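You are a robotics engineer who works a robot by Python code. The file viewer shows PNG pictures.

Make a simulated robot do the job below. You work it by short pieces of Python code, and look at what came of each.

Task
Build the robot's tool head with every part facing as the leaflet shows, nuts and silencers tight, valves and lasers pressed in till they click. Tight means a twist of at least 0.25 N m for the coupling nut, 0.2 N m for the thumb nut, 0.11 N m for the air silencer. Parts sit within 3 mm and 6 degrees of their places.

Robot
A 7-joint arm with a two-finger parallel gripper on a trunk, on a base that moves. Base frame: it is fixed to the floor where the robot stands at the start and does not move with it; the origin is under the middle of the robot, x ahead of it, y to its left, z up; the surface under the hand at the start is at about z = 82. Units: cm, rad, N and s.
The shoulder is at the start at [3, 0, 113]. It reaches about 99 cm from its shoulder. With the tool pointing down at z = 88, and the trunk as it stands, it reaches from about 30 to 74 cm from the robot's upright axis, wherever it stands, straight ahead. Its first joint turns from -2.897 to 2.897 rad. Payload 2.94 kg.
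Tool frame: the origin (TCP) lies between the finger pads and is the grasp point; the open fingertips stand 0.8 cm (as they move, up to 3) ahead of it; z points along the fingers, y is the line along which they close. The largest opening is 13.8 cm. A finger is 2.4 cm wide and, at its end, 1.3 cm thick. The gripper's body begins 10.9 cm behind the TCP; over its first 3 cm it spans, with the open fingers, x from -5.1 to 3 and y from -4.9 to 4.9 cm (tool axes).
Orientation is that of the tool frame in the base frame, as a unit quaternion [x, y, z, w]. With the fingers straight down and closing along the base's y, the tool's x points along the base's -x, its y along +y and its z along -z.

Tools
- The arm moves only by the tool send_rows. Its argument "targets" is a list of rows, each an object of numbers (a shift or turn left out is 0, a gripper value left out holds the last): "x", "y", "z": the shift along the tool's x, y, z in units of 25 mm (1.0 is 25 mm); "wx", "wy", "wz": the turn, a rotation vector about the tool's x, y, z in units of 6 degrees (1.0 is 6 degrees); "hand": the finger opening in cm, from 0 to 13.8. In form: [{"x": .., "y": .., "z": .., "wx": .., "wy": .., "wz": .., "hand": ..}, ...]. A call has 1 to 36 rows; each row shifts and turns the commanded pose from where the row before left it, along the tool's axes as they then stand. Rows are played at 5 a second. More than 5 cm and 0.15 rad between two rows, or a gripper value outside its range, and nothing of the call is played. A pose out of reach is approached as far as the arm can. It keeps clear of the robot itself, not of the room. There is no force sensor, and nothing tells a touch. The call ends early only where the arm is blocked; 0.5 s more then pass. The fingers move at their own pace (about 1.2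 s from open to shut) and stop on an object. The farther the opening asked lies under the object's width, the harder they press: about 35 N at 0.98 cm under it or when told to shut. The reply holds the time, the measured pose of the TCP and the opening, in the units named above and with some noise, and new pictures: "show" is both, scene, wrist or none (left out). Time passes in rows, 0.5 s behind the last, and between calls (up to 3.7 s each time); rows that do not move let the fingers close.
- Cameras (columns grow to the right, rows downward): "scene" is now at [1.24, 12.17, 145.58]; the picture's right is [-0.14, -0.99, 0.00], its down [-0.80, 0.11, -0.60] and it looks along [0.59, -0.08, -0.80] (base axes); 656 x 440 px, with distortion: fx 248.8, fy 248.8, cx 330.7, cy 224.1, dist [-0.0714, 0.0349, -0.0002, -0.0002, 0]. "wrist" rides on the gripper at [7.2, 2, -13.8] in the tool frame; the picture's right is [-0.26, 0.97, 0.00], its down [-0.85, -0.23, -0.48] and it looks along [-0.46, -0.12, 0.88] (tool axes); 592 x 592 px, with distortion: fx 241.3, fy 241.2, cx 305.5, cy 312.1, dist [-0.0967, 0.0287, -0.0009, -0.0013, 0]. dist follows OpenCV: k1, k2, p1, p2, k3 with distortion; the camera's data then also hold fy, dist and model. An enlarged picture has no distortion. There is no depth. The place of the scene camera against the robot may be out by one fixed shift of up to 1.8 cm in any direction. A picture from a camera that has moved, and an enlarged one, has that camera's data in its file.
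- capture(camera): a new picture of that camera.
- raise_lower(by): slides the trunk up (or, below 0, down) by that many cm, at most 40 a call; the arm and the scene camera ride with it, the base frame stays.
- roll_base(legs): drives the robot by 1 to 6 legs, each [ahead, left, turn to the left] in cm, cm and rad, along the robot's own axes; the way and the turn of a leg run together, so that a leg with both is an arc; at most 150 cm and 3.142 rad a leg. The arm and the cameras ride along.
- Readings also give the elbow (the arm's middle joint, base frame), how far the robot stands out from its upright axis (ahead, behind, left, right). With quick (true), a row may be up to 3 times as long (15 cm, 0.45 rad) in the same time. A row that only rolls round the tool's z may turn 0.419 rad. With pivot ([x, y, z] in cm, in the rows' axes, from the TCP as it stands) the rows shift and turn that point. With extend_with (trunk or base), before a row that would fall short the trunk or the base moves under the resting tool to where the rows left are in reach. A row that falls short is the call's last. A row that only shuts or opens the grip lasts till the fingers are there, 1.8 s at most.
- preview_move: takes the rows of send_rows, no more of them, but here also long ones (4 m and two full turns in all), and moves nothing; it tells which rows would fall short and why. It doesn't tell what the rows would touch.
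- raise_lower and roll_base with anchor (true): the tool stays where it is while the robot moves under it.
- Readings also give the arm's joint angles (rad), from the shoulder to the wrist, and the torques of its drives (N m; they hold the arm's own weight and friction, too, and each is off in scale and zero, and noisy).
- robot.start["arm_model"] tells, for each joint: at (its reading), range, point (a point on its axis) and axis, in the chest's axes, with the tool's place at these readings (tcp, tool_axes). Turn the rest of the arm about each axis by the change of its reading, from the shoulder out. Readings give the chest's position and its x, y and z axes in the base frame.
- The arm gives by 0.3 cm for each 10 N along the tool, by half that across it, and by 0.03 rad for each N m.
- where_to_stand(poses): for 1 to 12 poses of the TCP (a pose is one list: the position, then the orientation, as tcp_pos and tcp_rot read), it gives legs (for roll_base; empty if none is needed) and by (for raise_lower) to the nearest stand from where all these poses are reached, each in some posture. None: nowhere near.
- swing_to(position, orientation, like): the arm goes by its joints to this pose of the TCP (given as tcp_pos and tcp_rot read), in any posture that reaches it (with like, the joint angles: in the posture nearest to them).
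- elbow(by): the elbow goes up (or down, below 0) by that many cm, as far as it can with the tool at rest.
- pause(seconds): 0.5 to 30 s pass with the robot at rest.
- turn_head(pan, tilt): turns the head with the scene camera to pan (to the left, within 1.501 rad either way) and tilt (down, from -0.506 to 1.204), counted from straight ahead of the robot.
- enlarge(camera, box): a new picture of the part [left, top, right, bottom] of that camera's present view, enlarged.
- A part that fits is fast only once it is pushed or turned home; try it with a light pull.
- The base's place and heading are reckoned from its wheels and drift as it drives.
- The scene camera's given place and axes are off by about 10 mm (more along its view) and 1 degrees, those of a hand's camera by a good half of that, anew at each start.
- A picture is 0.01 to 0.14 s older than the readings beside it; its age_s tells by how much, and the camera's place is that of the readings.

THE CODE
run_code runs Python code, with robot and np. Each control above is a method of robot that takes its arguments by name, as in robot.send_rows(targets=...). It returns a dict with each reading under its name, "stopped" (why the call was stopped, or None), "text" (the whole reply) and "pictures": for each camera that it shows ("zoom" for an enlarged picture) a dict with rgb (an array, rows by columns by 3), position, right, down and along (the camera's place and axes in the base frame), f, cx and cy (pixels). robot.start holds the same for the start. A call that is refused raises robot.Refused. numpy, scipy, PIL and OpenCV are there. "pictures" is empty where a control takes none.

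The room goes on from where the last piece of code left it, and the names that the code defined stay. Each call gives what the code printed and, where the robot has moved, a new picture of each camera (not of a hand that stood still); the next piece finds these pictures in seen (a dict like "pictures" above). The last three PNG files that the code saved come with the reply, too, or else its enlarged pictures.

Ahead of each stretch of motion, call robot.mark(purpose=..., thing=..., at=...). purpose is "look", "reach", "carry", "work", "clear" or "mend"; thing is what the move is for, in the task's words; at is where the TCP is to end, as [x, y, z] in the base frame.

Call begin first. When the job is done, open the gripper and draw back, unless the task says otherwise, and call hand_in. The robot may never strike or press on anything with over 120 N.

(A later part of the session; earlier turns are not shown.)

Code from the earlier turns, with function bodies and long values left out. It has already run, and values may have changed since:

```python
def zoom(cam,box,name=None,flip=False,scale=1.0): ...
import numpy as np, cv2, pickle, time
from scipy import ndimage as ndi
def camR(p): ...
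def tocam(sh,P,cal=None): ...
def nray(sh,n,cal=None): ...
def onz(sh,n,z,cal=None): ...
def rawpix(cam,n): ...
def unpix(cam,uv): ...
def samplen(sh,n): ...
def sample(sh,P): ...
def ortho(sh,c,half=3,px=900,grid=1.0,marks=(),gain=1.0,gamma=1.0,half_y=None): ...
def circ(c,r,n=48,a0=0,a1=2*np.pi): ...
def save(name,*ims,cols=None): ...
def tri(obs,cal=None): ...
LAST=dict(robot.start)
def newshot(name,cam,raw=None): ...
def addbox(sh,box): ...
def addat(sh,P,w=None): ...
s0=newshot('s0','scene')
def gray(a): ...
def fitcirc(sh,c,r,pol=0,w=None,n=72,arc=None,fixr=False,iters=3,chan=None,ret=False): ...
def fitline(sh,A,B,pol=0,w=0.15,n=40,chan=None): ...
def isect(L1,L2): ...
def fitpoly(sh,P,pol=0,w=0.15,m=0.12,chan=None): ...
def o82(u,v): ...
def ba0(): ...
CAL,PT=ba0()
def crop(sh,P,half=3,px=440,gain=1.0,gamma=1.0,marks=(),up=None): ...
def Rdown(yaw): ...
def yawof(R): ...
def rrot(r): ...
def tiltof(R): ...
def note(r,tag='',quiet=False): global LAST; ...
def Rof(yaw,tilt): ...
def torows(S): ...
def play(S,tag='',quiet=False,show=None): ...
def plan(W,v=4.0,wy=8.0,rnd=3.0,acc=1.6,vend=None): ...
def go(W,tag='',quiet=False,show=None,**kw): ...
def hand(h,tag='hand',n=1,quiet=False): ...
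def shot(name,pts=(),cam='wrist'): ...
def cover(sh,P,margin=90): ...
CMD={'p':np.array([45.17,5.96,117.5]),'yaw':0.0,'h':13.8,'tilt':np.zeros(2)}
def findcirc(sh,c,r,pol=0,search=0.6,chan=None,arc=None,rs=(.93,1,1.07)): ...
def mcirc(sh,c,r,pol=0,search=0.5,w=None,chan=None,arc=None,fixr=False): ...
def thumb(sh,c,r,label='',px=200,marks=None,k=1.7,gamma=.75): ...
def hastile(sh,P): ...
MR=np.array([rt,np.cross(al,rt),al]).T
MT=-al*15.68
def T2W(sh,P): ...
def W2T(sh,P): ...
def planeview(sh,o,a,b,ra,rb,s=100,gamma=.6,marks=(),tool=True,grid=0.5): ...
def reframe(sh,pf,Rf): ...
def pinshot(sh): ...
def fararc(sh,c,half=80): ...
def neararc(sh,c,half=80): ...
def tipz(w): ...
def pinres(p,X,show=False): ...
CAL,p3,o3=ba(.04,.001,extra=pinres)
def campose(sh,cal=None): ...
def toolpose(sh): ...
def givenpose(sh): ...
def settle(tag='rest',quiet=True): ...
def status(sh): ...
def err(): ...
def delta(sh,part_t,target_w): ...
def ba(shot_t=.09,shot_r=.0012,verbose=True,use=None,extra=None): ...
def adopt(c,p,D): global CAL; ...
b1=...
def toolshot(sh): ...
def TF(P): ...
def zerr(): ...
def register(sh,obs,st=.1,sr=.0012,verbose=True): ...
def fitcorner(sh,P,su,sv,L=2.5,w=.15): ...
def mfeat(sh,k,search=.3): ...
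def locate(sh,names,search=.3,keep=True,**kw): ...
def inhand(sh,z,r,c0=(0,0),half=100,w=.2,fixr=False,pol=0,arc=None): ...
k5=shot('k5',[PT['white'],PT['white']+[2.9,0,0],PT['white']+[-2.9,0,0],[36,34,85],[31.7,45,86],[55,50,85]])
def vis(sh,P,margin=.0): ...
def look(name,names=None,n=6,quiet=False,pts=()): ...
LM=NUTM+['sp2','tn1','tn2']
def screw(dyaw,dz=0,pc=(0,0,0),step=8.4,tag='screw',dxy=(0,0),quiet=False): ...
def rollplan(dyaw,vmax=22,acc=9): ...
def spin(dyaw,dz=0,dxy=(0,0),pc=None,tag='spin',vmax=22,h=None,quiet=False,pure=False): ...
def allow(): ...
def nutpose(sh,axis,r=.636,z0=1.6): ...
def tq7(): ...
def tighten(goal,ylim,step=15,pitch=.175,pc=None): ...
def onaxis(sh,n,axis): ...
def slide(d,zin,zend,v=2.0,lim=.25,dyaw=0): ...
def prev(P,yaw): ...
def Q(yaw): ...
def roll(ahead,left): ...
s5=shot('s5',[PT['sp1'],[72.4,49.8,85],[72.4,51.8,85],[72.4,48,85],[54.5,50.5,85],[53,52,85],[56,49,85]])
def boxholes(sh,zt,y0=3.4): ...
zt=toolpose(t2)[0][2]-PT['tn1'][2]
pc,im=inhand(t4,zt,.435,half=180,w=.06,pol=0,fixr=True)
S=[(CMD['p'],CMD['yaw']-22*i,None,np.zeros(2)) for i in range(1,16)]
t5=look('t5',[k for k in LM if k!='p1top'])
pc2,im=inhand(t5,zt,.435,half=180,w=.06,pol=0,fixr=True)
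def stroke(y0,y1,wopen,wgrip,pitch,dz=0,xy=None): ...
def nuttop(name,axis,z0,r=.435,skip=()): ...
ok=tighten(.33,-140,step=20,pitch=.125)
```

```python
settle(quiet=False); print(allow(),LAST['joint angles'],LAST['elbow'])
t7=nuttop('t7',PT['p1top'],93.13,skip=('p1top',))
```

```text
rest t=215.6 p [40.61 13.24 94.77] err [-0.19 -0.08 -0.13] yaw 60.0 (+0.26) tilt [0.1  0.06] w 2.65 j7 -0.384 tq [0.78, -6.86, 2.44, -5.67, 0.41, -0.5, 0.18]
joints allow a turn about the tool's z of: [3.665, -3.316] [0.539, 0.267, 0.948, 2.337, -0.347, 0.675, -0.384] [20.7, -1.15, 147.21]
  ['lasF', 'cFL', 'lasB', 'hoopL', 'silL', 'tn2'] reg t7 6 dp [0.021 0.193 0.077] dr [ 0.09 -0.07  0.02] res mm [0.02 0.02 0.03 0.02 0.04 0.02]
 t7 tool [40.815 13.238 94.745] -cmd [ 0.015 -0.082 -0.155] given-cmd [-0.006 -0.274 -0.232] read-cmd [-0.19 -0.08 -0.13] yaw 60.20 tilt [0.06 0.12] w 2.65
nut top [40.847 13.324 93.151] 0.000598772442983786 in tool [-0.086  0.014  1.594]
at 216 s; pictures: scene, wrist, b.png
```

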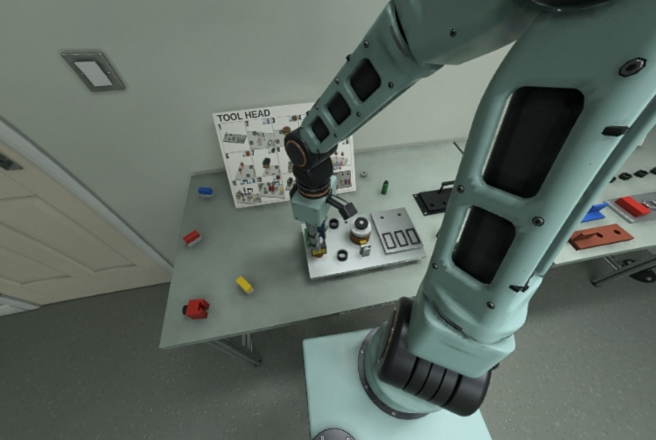

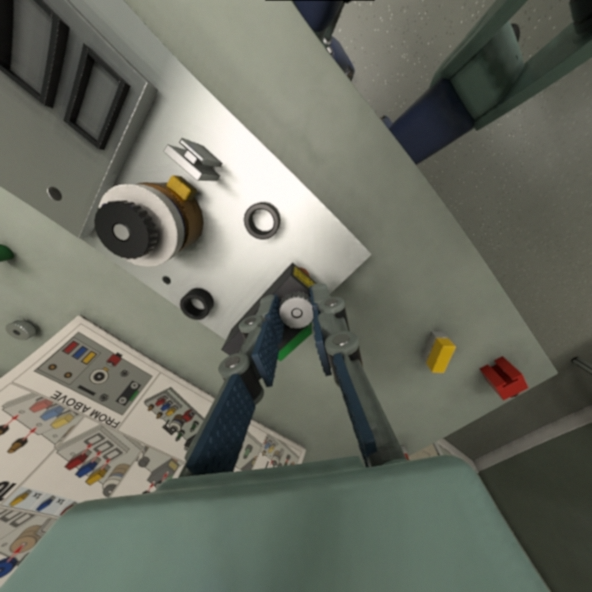

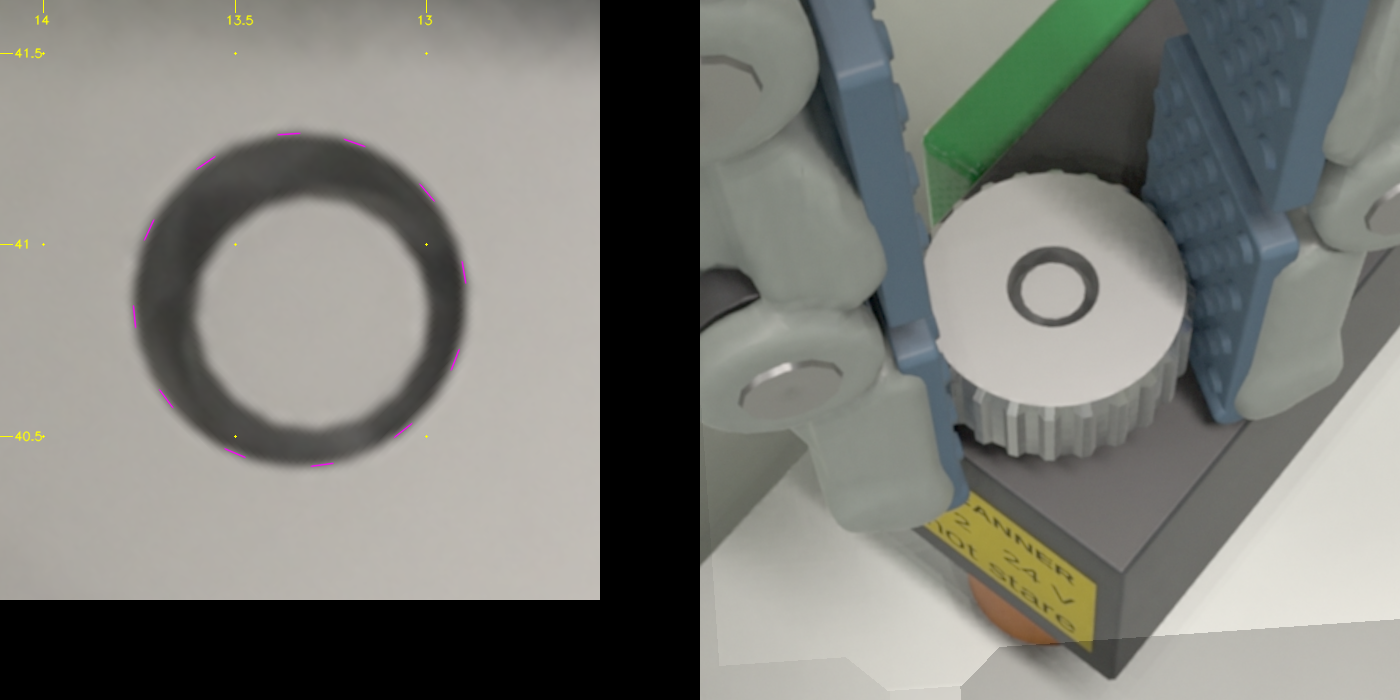

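```python
def knurl(sh,axis,z,r=1.27):
    """phase of the 24 ribs, seen on the camera's side"""
    a0=np.mean(neararc(sh,axis)); a=np.radians(a0+np.linspace(-45,45,181)); P=np.stack([axis[0]+r*np.cos(a),axis[1]+r*np.sin(a),np.full(len(a),z)],-1)
    g=gray(sample(sh,P)); g=g-ndi.gaussian_filter1d(g,15); ph=np.angle((g*np.hanning(len(a))*np.exp(1j*24*a)).sum())/24; return np.degrees(ph)
k0=knurl(t7,PT['p1top'],92.6,1.31)
spin(-8,tag='twist',pc=[-.086,.014]); 
t8=nuttop('t8',PT['p1top'],93.14,skip=('p1top',)); print('ribs',k0,knurl(t8,PT['p1top'],92.6,1.31))
```

```text
twist t=216.1 p [40.63 13.29 94.76] err [-0.159 -0.035 -0.14 ] yaw 52.0 (+0.05) tilt [0.1  0.05] w 2.69 j7 -0.262 tq [0.2, -7.29, 1.8, -5.0, 0.42, 0.05, 0.36]
  ['lasF', 'cFL', 'lasB', 'hoopL', 'silL', 'tn2'] reg t8 6 dp [ 0.147  0.168 -0.093] dr [-0.07 -0.09  0.14] res mm [0.06 0.05 0.01 0.01 0.01 0.01]
 t8 tool [40.834 13.285 94.735] -cmd [ 0.045 -0.04  -0.165] given-cmd [-0.101 -0.208 -0.072] read-cmd [-0.159 -0.035 -0.14 ] yaw 52.19 tilt [0.12 0.17] w 2.69
nut top [40.848 13.323 93.145] 0.0005958579559375017 in tool [-0.033  0.012  1.591]
ribs 7.369566468089833 -7.4772396441262385
at 216 s; pictures: scene, wrist, b.png
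```

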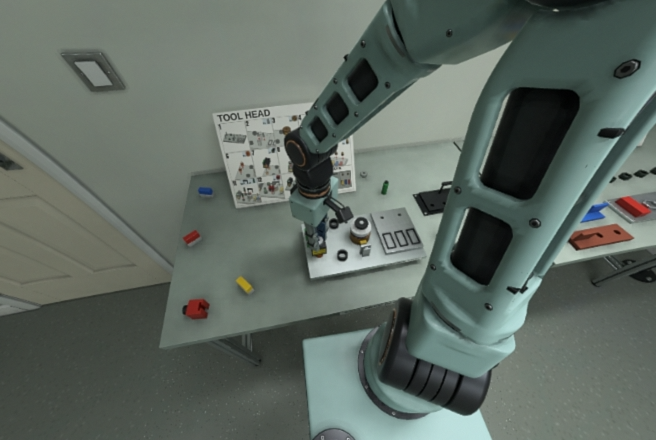

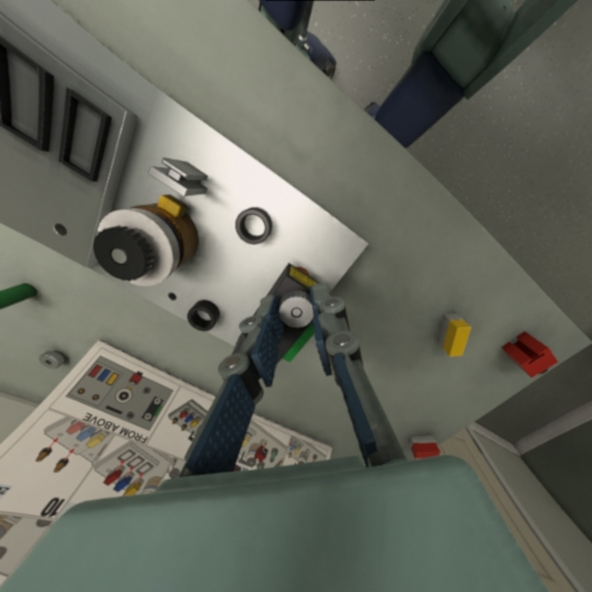

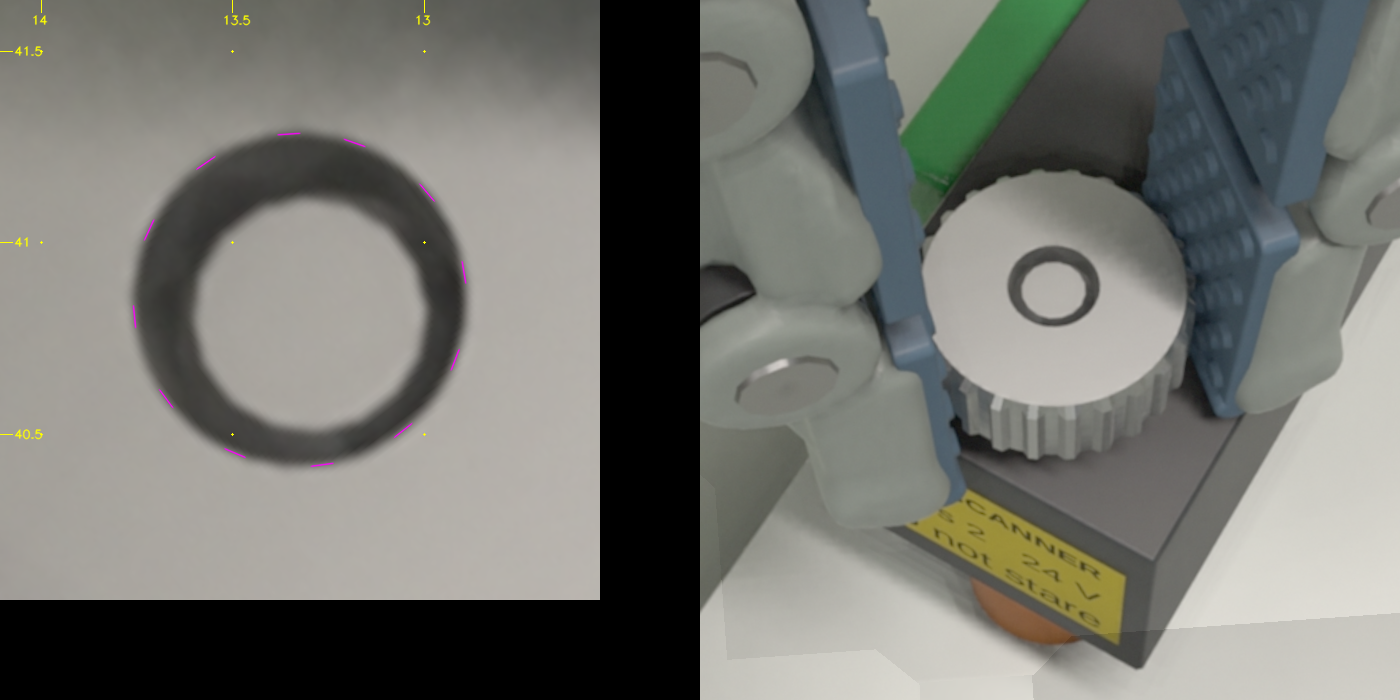

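```python
robot.mark(purpose='clear',thing='first thumb nut',at=[40.8,13.3,98])
hand(3.8,'open')
TL=np.array([8.,0]); Y=90; Rg=Rof(Y,TL); G=np.array([*PT['tn2'][:2],83.1])-Rg@[0,0,2.2]; print(Rg,G)
robot.mark(purpose='reach',thing='second thumb nut',at=G.tolist())
S=plan([dict(z=97.2,v=2.5,r=1),dict(p=[42,12,99],r=1.5),dict(p=[61,-8.5,98.5],yaw=84,tilt=TL*.9,r=5),dict(p=G+[-.6,-.9,7],yaw=Y,tilt=TL,r=3),dict(p=G+[-.03,-.05,1.8],v=2)],v=4.3)
print(robot.preview_move(targets=torows(S))['text']); play(S,'over tn2'); settle()
u1=look('u1',['tn2','cBR'][:1]); c,rr,res=mcirc(u1,PT['tn2'],.435,1,search=.2); print(c,rr,W2T(u1,c))
sc=shot('sc3',[[74,-4,98]],'scene')
save('b.png',ortho(u1,c,half=2.4,px=600,gamma=.7,grid=.5),crop(sc,[74,-5,95],14,700))
```

```text
open t=216.6 p [40.63 13.29 94.76] err [-0.159 -0.035 -0.14 ] yaw 52.0 (-0.30) tilt [0.05 0.15] w 3.76 j7 -0.255 tq [-0.17, -7.6, 1.96, -4.79, 0.11, 0.11, 0.11]
[[-0.    -1.     0.   ]
 [-0.99   0.     0.139]
 [-0.139  0.    -0.99 ]] [74.088 -7.893 85.279]
every row is in reach
over tn2 t=220.3 p [73.84 -8.17 86.9 ] err [-0.218 -0.227 -0.179] yaw 90.0 (-0.49) tilt [0.36 8.08] w 3.76 j7 -1.499 tq [0.63, -21.83, 5.52, -4.85, 0.28, -0.01, 0.09]
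  ['tn2'] reg u1 1 dp [0.169 0.054 0.008] dr [ 0. -0. -0.] res mm [0.01]
 u1 tool [73.866 -8.115 87.042] -cmd [-0.193 -0.172 -0.036] given-cmd [-0.362 -0.226 -0.044] read-cmd [-0.218 -0.247 -0.149] yaw 89.40 tilt [0.34 8.  ] w 3.76
[74.087 -7.588 83.587] 0.43941627666027194 [-0.042 -0.201  3.497]
at 221 s; pictures: scene, wrist, b.png
```

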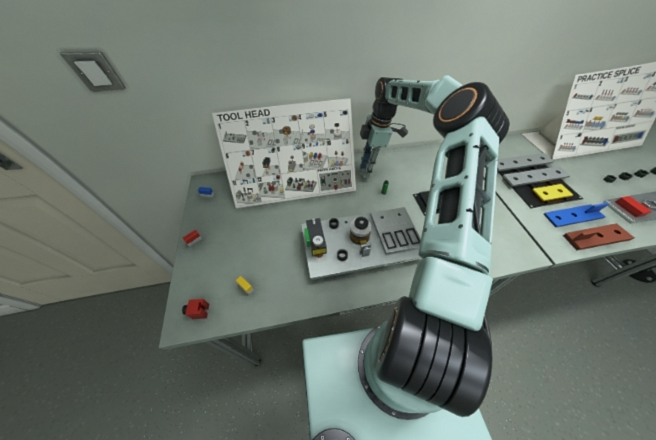

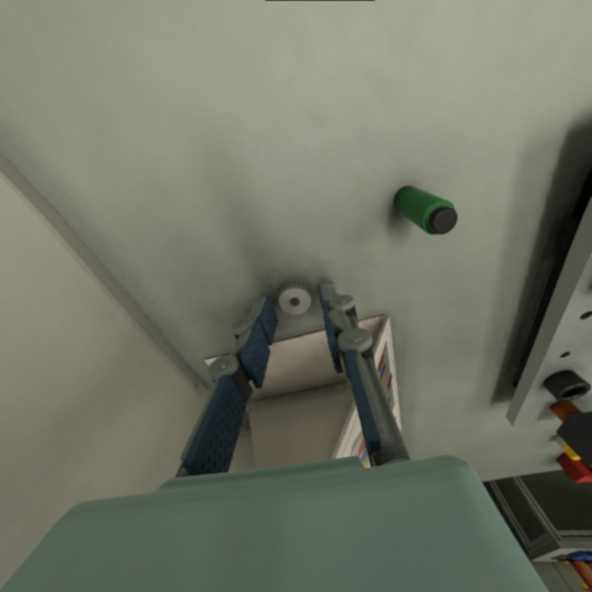

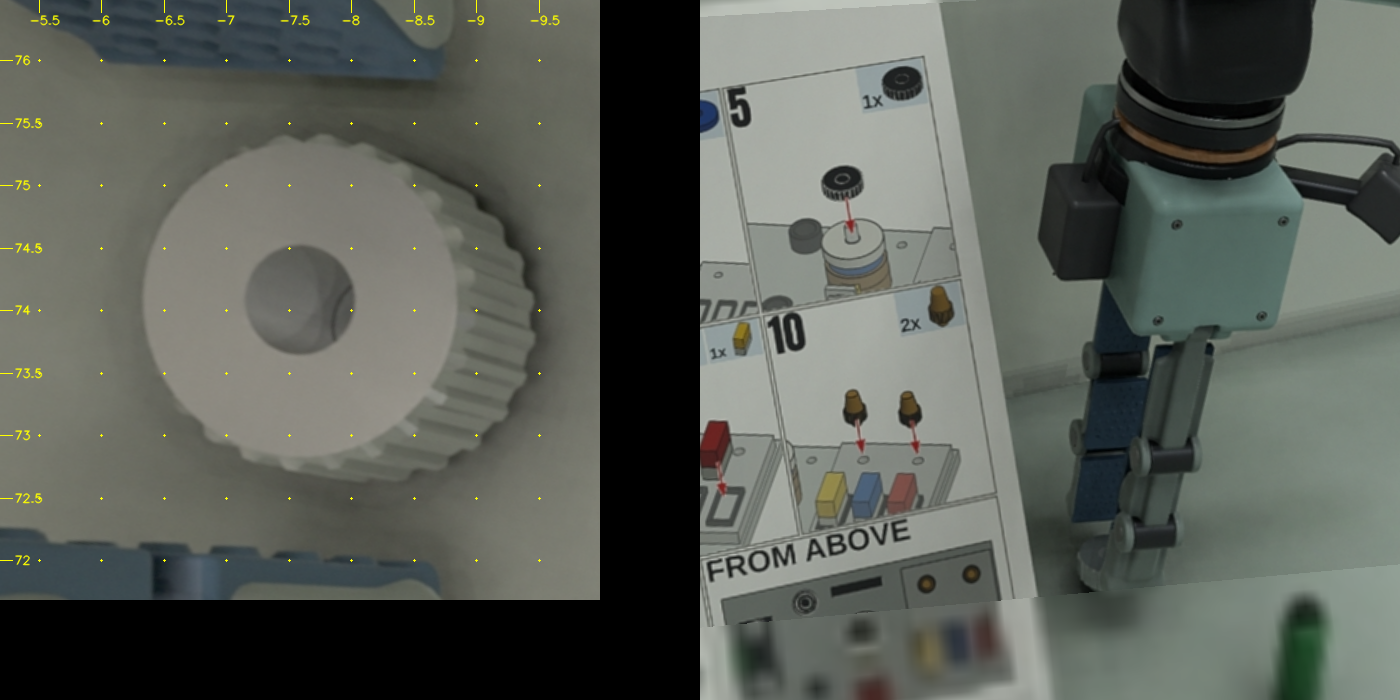

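```python
d=np.array([c[0],c[1],83.12])-T2W(u1,[0,0,2.2]); print(d); LM.remove('tn2')
CMD['yaw']-=.5; Y=CMD['yaw']
go(dict(p=CMD['p']+d,v=1.2),'at nut')
hand(1.5,'grip')
u2=shot('u2',[PT['tn2']]); register(u2,[]); status(u2)
for a_ in ([1.2,0,0],[-1.2,0,0],[0,1.2,0],[0,-1.2,0]): cover(u2,PT['tn2']+a_,20)
c,rr,res=mcirc(u2,PT['tn2'],.435,1,search=.3); pc=W2T(u2,c); Rgrip=toolpose(u2)[1]; print(c,rr,pc)
c2,r2,res=fitcirc(u2,c,1.25,0,w=.06); print(c2,r2,res)
robot.mark(purpose='carry',thing='second thumb nut',at=[47.64,13.4,95.4])
Rg=Rof(Y,TL); tgt=PT['p2top']-Rg@pc+[0,0,1.7+.55]; print(tgt)
S=plan([dict(p=CMD['p']+[-.3,-.6,5],v=2,r=1.5),dict(p=[70,-9.3,96],r=3),dict(p=[60,-7.5,99.5],r=4),dict(p=[48.5,12,99.5],r=2.5),dict(p=tgt+[0,0,1.4],r=.7),dict(p=tgt,v=1.2)],v=4.3)
print(robot.preview_move(targets=torows(S))['text']); play(S,'over stud'); settle()
u3=look('u3',[k for k in LM if k not in('p1top','p2top')]); P=T2W(u3,pc); cover(u3,P)
c,rr,res=fitcirc(u3,P,.435,0,w=.06); print(W2T(u3,c),rr,res); c2,r2,res=fitcirc(u3,c,1.25,0,w=.06); print(W2T(u3,c2),r2,res)
ax=toolpose(u3)[1]@Rgrip.T@[0,0,-1]; print('axis',ax); d=PT['p2top']-(c+ax*1.7); print(d)
save('a.png',*u3['ims']); save('b.png',ortho(u3,c,half=2,px=600,marks=[circ(c,r_)[i:i+2] for i in range(0,46,4) for r_ in (.435,1.25)],grid=.5,gamma=.7),crop(u3,c-[0,0,1],3,600,gamma=.7))
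```

```text
[ 0.209  0.22  -1.744]
at nut t=221.5 p [74.09 -7.94 85.15] err [-0.177 -0.217 -0.185] yaw 89.5 (+0.01) tilt [0.36 8.08] w 3.76 j7 -1.501 tq [-0.24, -21.5, 5.07, -5.39, 0.22, 0.03, 0.03]
grip t=222.2 p [74.09 -7.95 85.15] err [-0.177 -0.227 -0.185] yaw 89.5 (+0.01) tilt [0.36 8.08] w 2.49 j7 -1.501 tq [0.2, -21.83, 5.45, -4.95, 0.31, 0.04, 0.06]
 reg u2 0 dp [ 0.02   0.1   -0.114] dr [-0.  0. -0.] res mm []
 u2 tool [74.07  -8.05  85.264] -cmd [-0.196 -0.327 -0.071] given-cmd [-0.216 -0.427  0.044] read-cmd [-0.177 -0.227 -0.185] yaw 89.47 tilt [0.3  8.03] w 2.49
[74.085 -7.663 83.587] 0.4400796747929644 [-0.148 -0.004  1.715]
[74.087 -7.665 83.587] 1.257019115239116 0.0018528925431671893
[47.632 13.281 97.003]
every row is in reach
over stud t=225.8 p [47.25 12.92 96.87] err [-0.382 -0.361 -0.133] yaw 89.5 (+0.01) tilt [0.28 8.17] w 2.49 j7 -1.035 tq [-0.19, -8.83, 3.5, -5.4, 0.14, -0.1, 0.09]
  ['lasB', 'lasF', 'hoopL', 'cFL', 'hoopR'] reg u3 5 dp [ 0.059  0.122 -0.026] dr [0.06 0.03 0.04] res mm [0.11 0.09 0.03 0.06 0.03]
 u3 tool [47.387 12.983 96.888] -cmd [-0.245 -0.299 -0.114] given-cmd [-0.305 -0.42  -0.088] read-cmd [-0.382 -0.361 -0.093] yaw 89.44 tilt [0.3  8.05] w 2.49
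[-0.151 -0.004  1.716] 0.4395990968482328 0.0009146894714764509
[-0.149 -0.005  1.715] 1.2581419494190809 0.0037642202209384745
axis [-0.  0. -1.]
[ 0.237  0.293 -0.436]
at 226 s; pictures: scene, wrist, a.png, b.png
```

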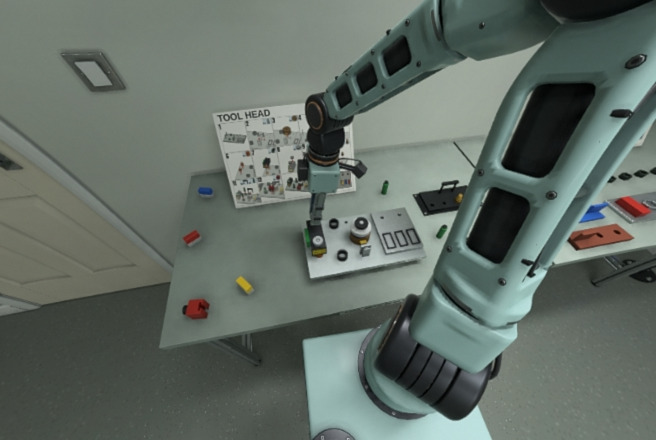

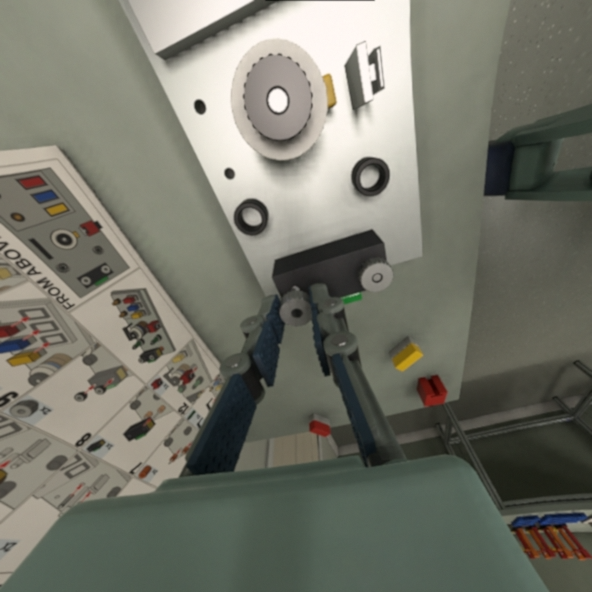

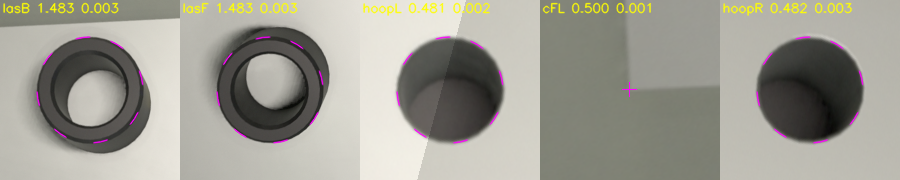

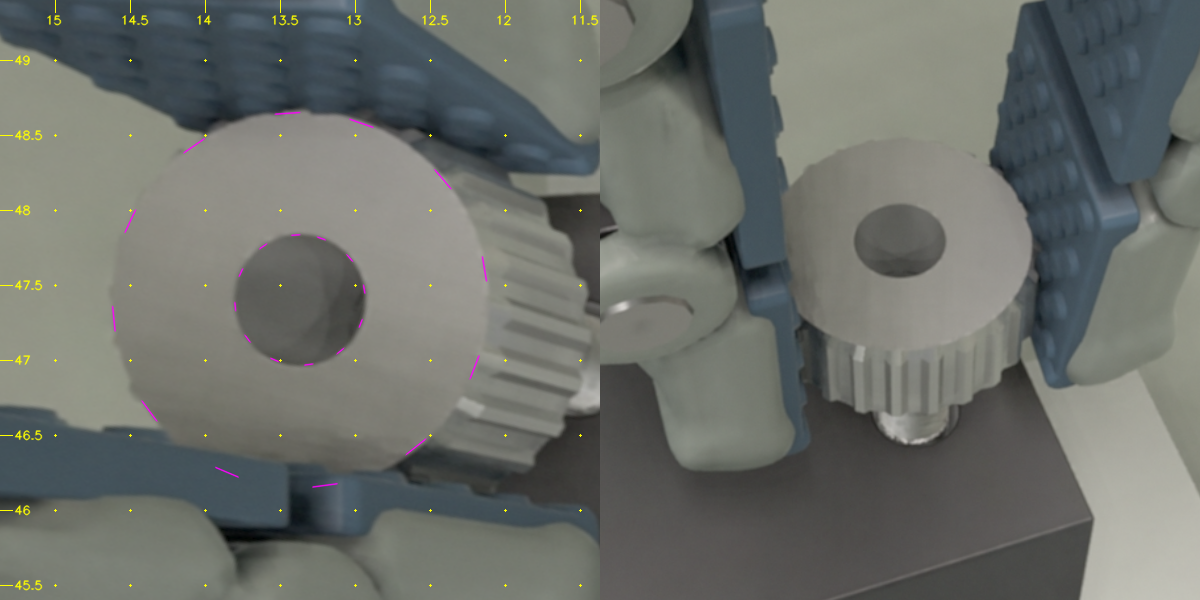

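```python
cam_t=MT+MR@CAL['wrist'][:3]; pc=W2T(u3,c); pc=pc+(pc-cam_t)*(-.1/(pc-cam_t)[2]); print(pc)
CMD['p']=CMD['p']+[-.25,-.3,-.1]
d=PT['p2top']-(T2W(u3,pc)+ax*1.7); print(d)
go(dict(p=CMD['p']+[d[0],d[1],-.25],v=.5),'centre'); settle()
u4=look('u4',[k for k in LM if k not in('p1top','p2top')]); d=PT['p2top']-(T2W(u4,pc)+ax*1.7); print(d)
z0=CMD['p'][2]
go([dict(p=CMD['p']+[d[0],d[1],d[2]*.5],v=.5,r=.05),dict(z=z0+d[2]-.6,v=.55)],'enter'); e=zerr(); print(e)
if e[2]<.25: go(dict(z=z0+d[2]-1.12-.15,v=.5),'to thread'); settle(quiet=False)
u5=look('u5',[k for k in LM if k not in('p1top','p2top')]); P=T2W(u5,pc); cover(u5,P)
c,rr,res=fitcirc(u5,P,.435,0,w=.06); print('nut top',c,W2T(u5,c),rr,res)
save('b.png',ortho(u5,c,half=2,px=600,marks=[circ(c,r_)[i:i+2] for i in range(0,46,4) for r_ in (.435,1.25)],grid=.5,gamma=.7),crop(u5,c-[0,0,1],3,600,gamma=.7))
```

```text
[-0.099  0.014  1.616]
[ 0.255  0.358 -0.528]
centre t=226.9 p [47.72 13.22 96.61] err [ 0.083 -0.12  -0.043] yaw 89.5 (+0.01) tilt [0.36 8.08] w 2.49 j7 -1.023 tq [0.5, -9.39, 3.74, -5.07, 0.19, -0.12, 0.08]
  ['lasB', 'lasF', 'hoopL', 'cFL', 'hoopR'] reg u4 5 dp [ 0.085  0.128 -0.059] dr [ 0.03  0.02 -0.  ] res mm [0.1  0.1  0.03 0.04 0.03]
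 u4 tool [47.723 13.235 96.555] -cmd [ 0.086 -0.105 -0.097] given-cmd [ 0.002 -0.233 -0.039] read-cmd [ 0.083 -0.14  -0.063] yaw 89.46 tilt [0.23 8.04] w 2.49
[-0.08   0.107 -0.195]
enter t=228.2 p [47.63 13.39 95.71] err [ 0.072 -0.056 -0.148] yaw 89.5 (+0.01) tilt [0.2  8.09] w 2.49 j7 -1.005 tq [0.67, -9.46, 4.32, -5.16, 0.32, -0.01, 0.03]
[ 0.059 -0.155 -0.142]
to thread t=228.7 p [47.61 13.42 95.15] err [ 0.052 -0.026 -0.038] yaw 89.5 (+0.01) tilt [0.28 8.17] w 2.49 j7 -0.997 tq [-0.46, -8.58, 4.0, -5.52, 0.23, -0.45, 0.07]
rest t=229.2 p [47.6  13.42 95.15] err [ 0.042 -0.026 -0.038] yaw 89.5 (+0.01) tilt [0.28 8.17] w 2.49 j7 -0.997 tq [0.02, -8.86, 3.98, -4.66, 0.26, -0.35, 0.02]
  ['lasB', 'lasF', 'hoopL', 'cFL', 'hoopR'] reg u5 5 dp [0.038 0.116 0.003] dr [0.03 0.03 0.16] res mm [0.04 0.04 0.03 0.04 0.02]
 u5 tool [47.658 13.356 95.238] -cmd [ 0.1   -0.091  0.05 ] given-cmd [ 0.063 -0.207  0.047] read-cmd [ 0.042 -0.026 -0.038] yaw 89.41 tilt [0.17 7.99] w 2.49
nut top [47.65  13.673 93.652] [-0.093  0.013  1.615] 0.4362808808878574 0.000762467451645904
at 229 s; pictures: scene, wrist, b.png
```

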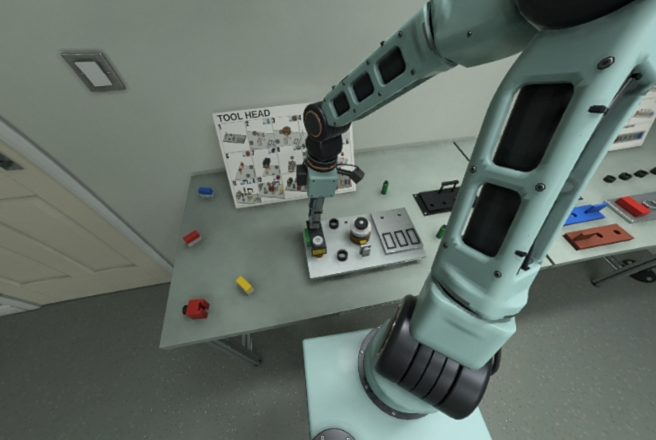

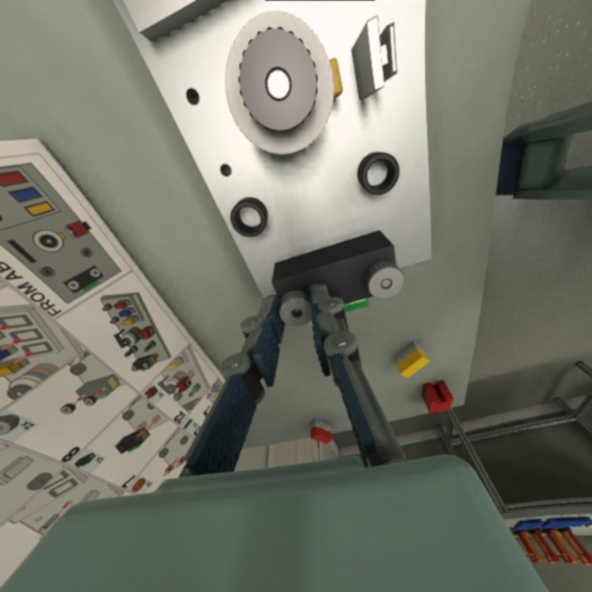

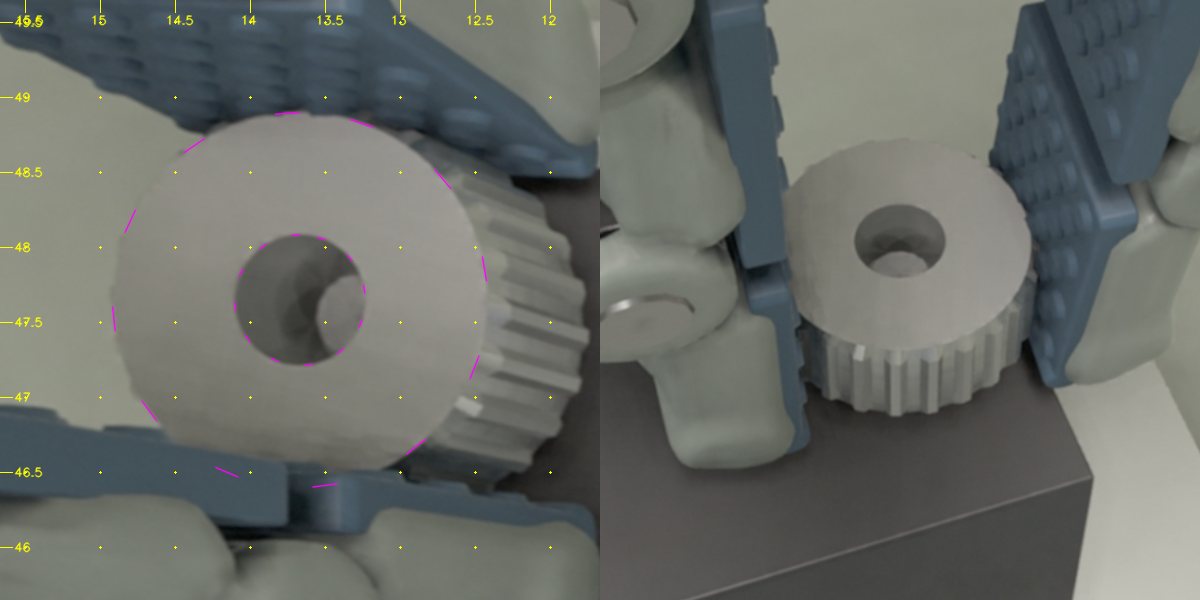

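```python
robot.mark(purpose='work',thing='second thumb nut',at=[47.64,13.67,94.75])
XY=np.array([47.55,13.75])
S1=plan([dict(p=[*XY,95.33],yaw=140,tilt=[0,0])],wy=8.2,vend=3)
S2=[(np.array([*XY,95.33]),y,None,np.zeros(2)) for y in np.r_[np.linspace(160,215,4),np.linspace(194,-152,17)]]
print(len(S1),robot.preview_move(targets=torows(S1+S2))['text'])
```

```text
8 every row is in reach
at 229 s; pictures: scene, wrist
```

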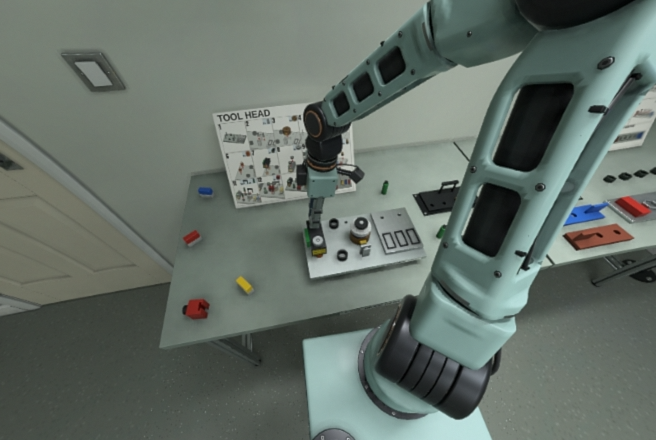

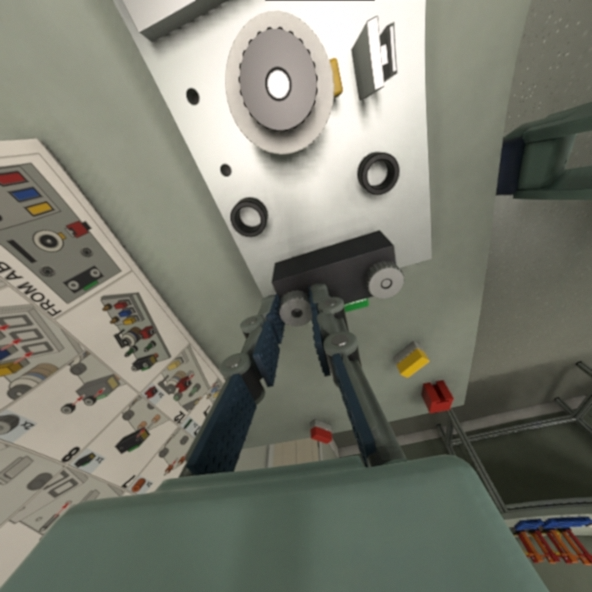

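```python
hand(3.7,'loosen',quiet=True)
S=S1+[(np.array([*XY,95.33]),y,None,np.zeros(2)) for y in (156,176,194,208,215)]
play(S,'upright, back')
hand(1.5,'grip')
f=rollplan(-367,23); S=[(np.array([*XY,95.33-min(.15,.075*(i+1))-.06*t]),215-367*t,None,np.zeros(2)) for i,t in enumerate(f)]
play(S,'screw'); settle(quiet=False); print(allow())
u6=nuttop('u6',PT['p2top'],93.52,skip=('p1top','p2top'))
```

```text
upright, back t=232.8 p [47.69 13.65 95.21] err [ 0.14 -0.1  -0.12] yaw 215.0 (+0.38) tilt [-0.18  0.18] w 3.68 j7 -2.665 tq [-0.12, -10.02, 6.42, -4.35, 0.19, 0.18, 0.06]
grip t=233.6 p [47.68 13.65 95.21] err [ 0.13 -0.1  -0.12] yaw 215.0 (+0.38) tilt [-0.18  0.18] w 2.62 j7 -2.665 tq [-0.01, -10.14, 6.59, -4.13, 0.12, 0.09, 0.05]
screw t=237.6 p [47.67 13.63 95.04] err [ 0.12 -0.12 -0.08] yaw -152.0 (+0.02) tilt [0.11 0.03] w 2.62 j7 2.946 tq [-0.97, -12.64, 1.17, -6.3, 0.42, -0.4, 0.1]
rest t=238.1 p [47.67 13.64 95.04] err [ 0.12 -0.11 -0.08] yaw -152.0 (+0.02) tilt [0.11 0.03] w 2.62 j7 2.948 tq [-0.74, -11.92, 1.59, -6.78, 0.53, -0.37, 0.05]
joints allow a turn about the tool's z of: [1.047, -6.283]
  ['lasB', 'cBL', 'hoopL', 'hoopR', 'silL', 'silR'] reg u6 6 dp [ 0.128 -0.038  0.062] dr [ 0.02 -0.01  0.01] res mm [0.03 0.04 0.04 0.02 0.04 0.02]
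 u6 tool [47.695 13.712 95.082] -cmd [ 0.145 -0.038 -0.038] given-cmd [ 0.017  0.001 -0.101] read-cmd [ 0.12 -0.11 -0.08] yaw -152.07 tilt [0.04 0.11] w 2.62
nut top [47.637 13.67  93.535] 0.0010650622098321487 in tool [-0.073  0.013  1.547]
at 238 s; pictures: scene, wrist, b.png
```

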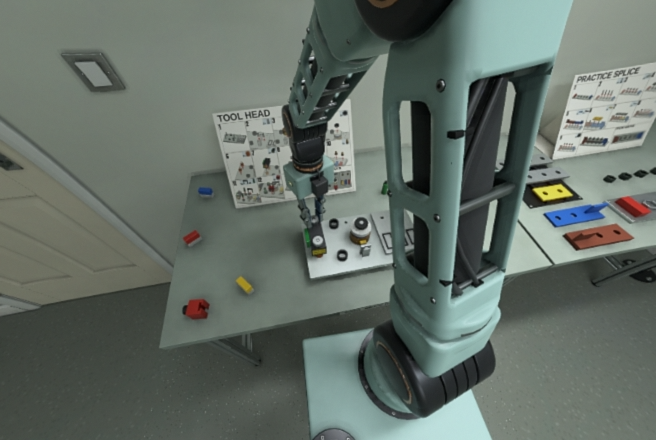

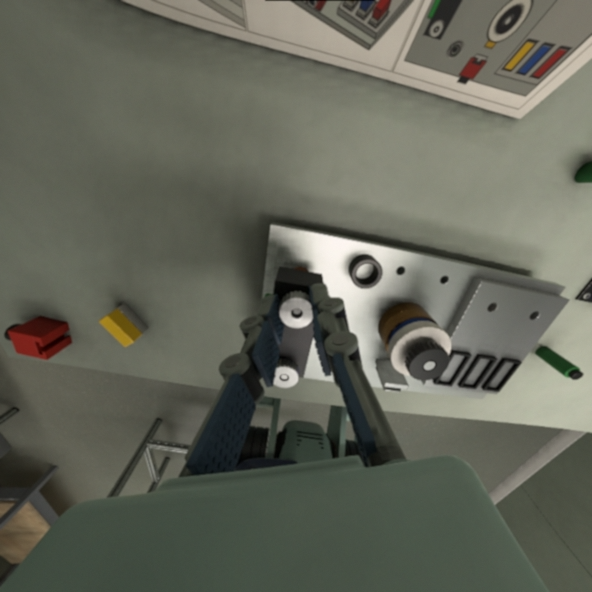

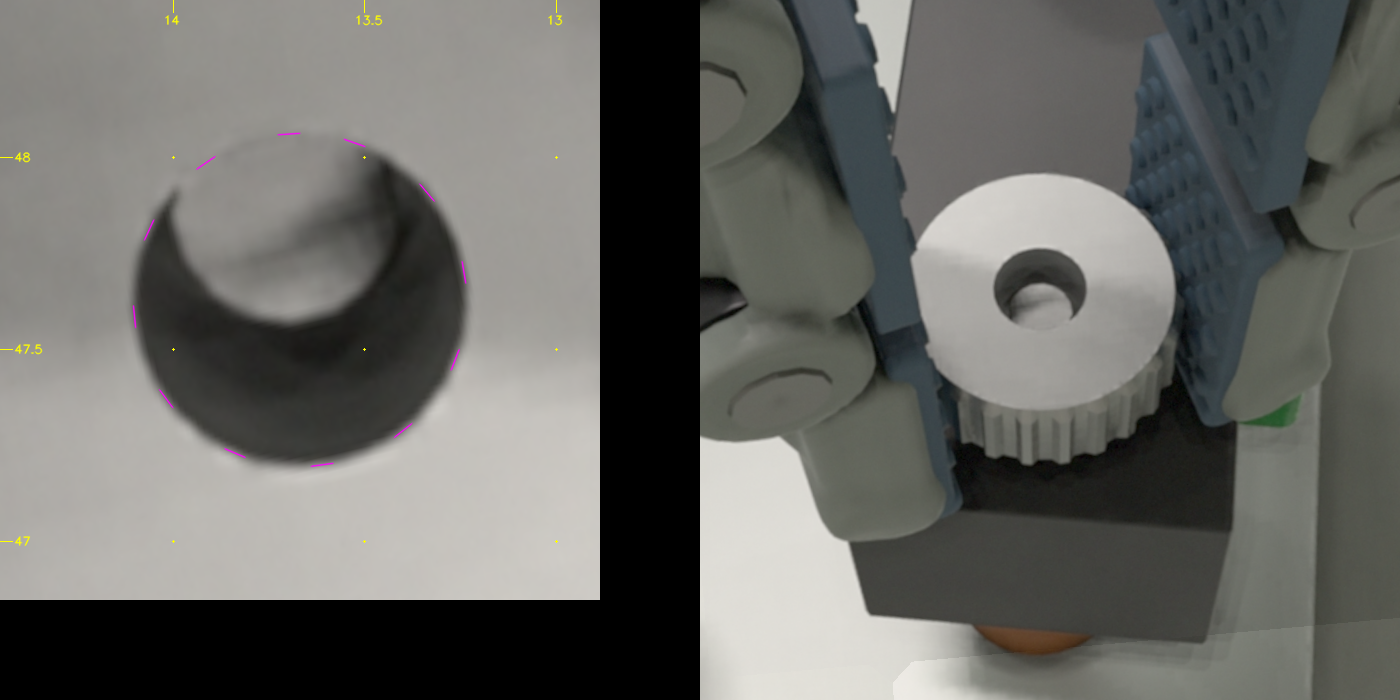

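```python
XY=np.array([47.49,13.74])
for i in range(2):
    stroke(215,-162,3.6,1.5,.125,dz=.08,xy=XY)
    if tq7()>.2: break
else:
    stroke(215,-100,3.6,1.5,.125,dz=.08,xy=XY)
    ok=tighten(.3,-175,step=15,pitch=.125); print(ok)
u7=nuttop('u7',PT['p2top'],93.15,skip=('p1top','p2top'))
```

```text
screw t=247.6 p [47.68 13.64 94.84] err [ 0.19  -0.1   -0.229] yaw -162.0 (-0.05) tilt [ 0.24 -0.08] w 2.47 j7 3.012 tq [-0.61, -11.56, 0.36, -4.5, 0.24, 0.45, 0.07]
screw t=257.2 p [47.62 13.65 94.83] err [ 0.13  -0.09  -0.188] yaw -162.0 (+0.17) tilt [-0.1  -0.13] w 2.68 j7 2.995 tq [-1.17, -11.5, 0.73, -6.44, 0.7, -0.2, 0.11]
screw t=266.3 p [47.52 13.73 94.63] err [ 0.03  -0.01  -0.359] yaw -100.0 (-0.14) tilt [-0.07  0.09] w 2.6 j7 2.009 tq [0.39, -11.18, -0.44, -5.97, -0.1, -0.67, 0.11]
tighten t=267.1 p [47.55 13.73 94.63] err [ 0.06  -0.01  -0.354] yaw -115.0 (+0.76) tilt [0. 0.] w 2.6 j7 2.236 tq [-0.03, -12.05, 0.21, -5.44, 0.3, 0.01, 0.38]
True
  ['cBL', 'hoopL', 'cFL', 'hoopR', 'silL', 'silR'] reg u7 6 dp [0.024 0.176 0.028] dr [ 0.01 -0.02  0.04] res mm [0.02 0.03 0.01 0.04 0.   0.05]
 u7 tool [47.674 13.784 94.635] -cmd [ 0.184  0.044 -0.349] given-cmd [ 0.16  -0.133 -0.377] read-cmd [ 0.06  -0.01  -0.354] yaw -114.24 tilt [-0.06 -0.04] w 2.6
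nut top [47.635 13.669 93.145] 0.001586700875349852 in tool [-0.119  0.012  1.489]
at 267 s; pictures: scene, wrist, b.png
```

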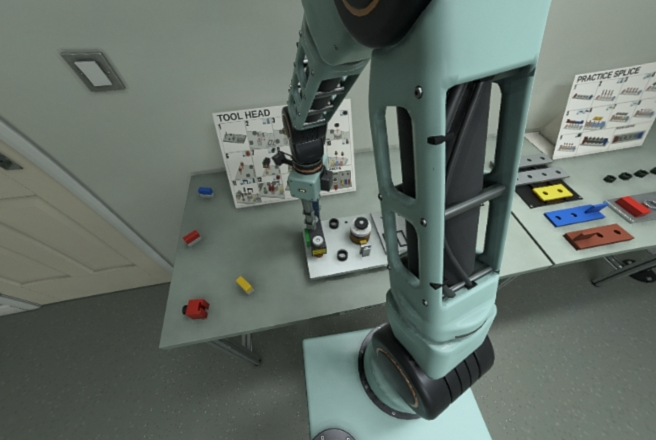

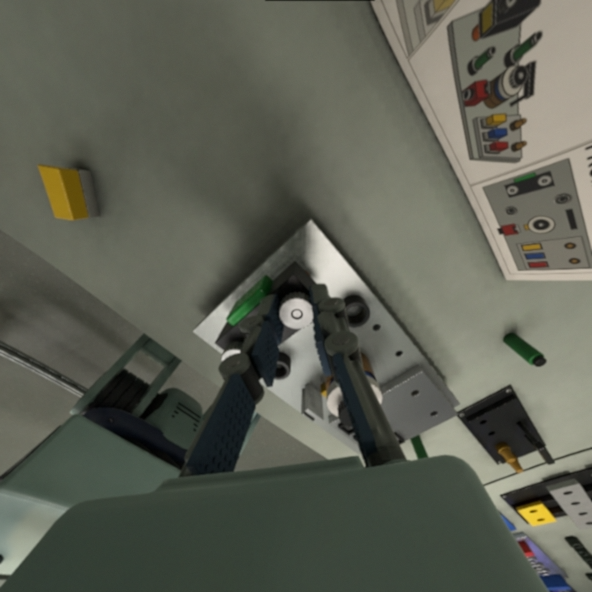

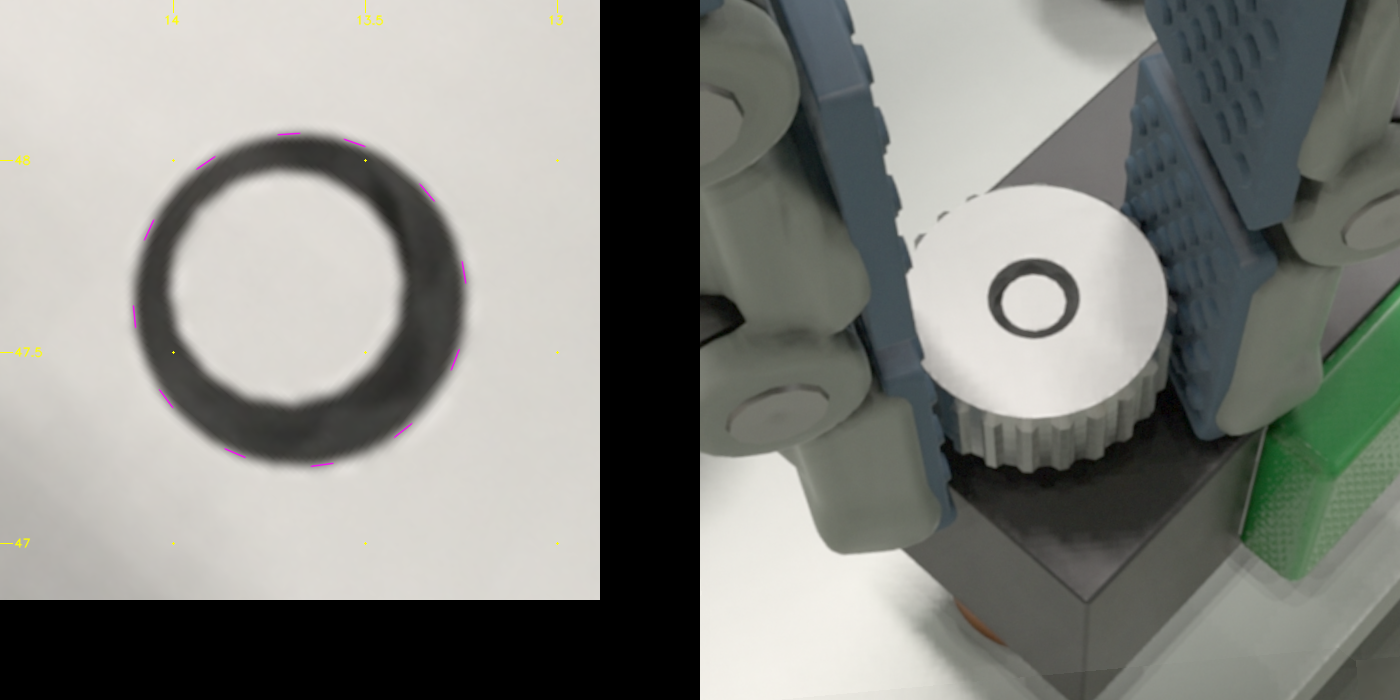

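```python
spin(-6,tag='twist',pc=[-.119,.012])
def rect(c,ang,L,W):
    a=np.radians(ang); e=np.array([np.cos(a),np.sin(a),0]); n=np.array([-e[1],e[0],0]); c=np.array(c,float)
    return np.array([c+e*L/2+n*W/2,c-e*L/2+n*W/2,c-e*L/2-n*W/2,c+e*L/2-n*W/2])
def closed(P): return np.vstack([P,P[:1]])
save('a.png',*[ortho(sh,[35.6,34.4,85.3],half=3.5,px=560,gamma=.8) for sh in (k5,b1,s0)],*[ortho(sh,[54,50.3,85.3],half=3.5,px=560,gamma=.7) for sh in (s5,b1,s0)],*[ortho(sh,[72.4,49.7,85.3],half=3.5,px=560,gamma=.7) for sh in (s5,b1,s0)],cols=3)
```

```text
twist t=267.7 p [47.56 13.72 94.63] err [ 0.058 -0.015 -0.354] yaw -121.0 (+1.00) tilt [0. 0.] w 2.6 j7 2.327 tq [0.12, -11.34, -0.28, -5.64, 0.52, 0.11, 0.51]
at 268 s; pictures: scene, wrist, a.png
```

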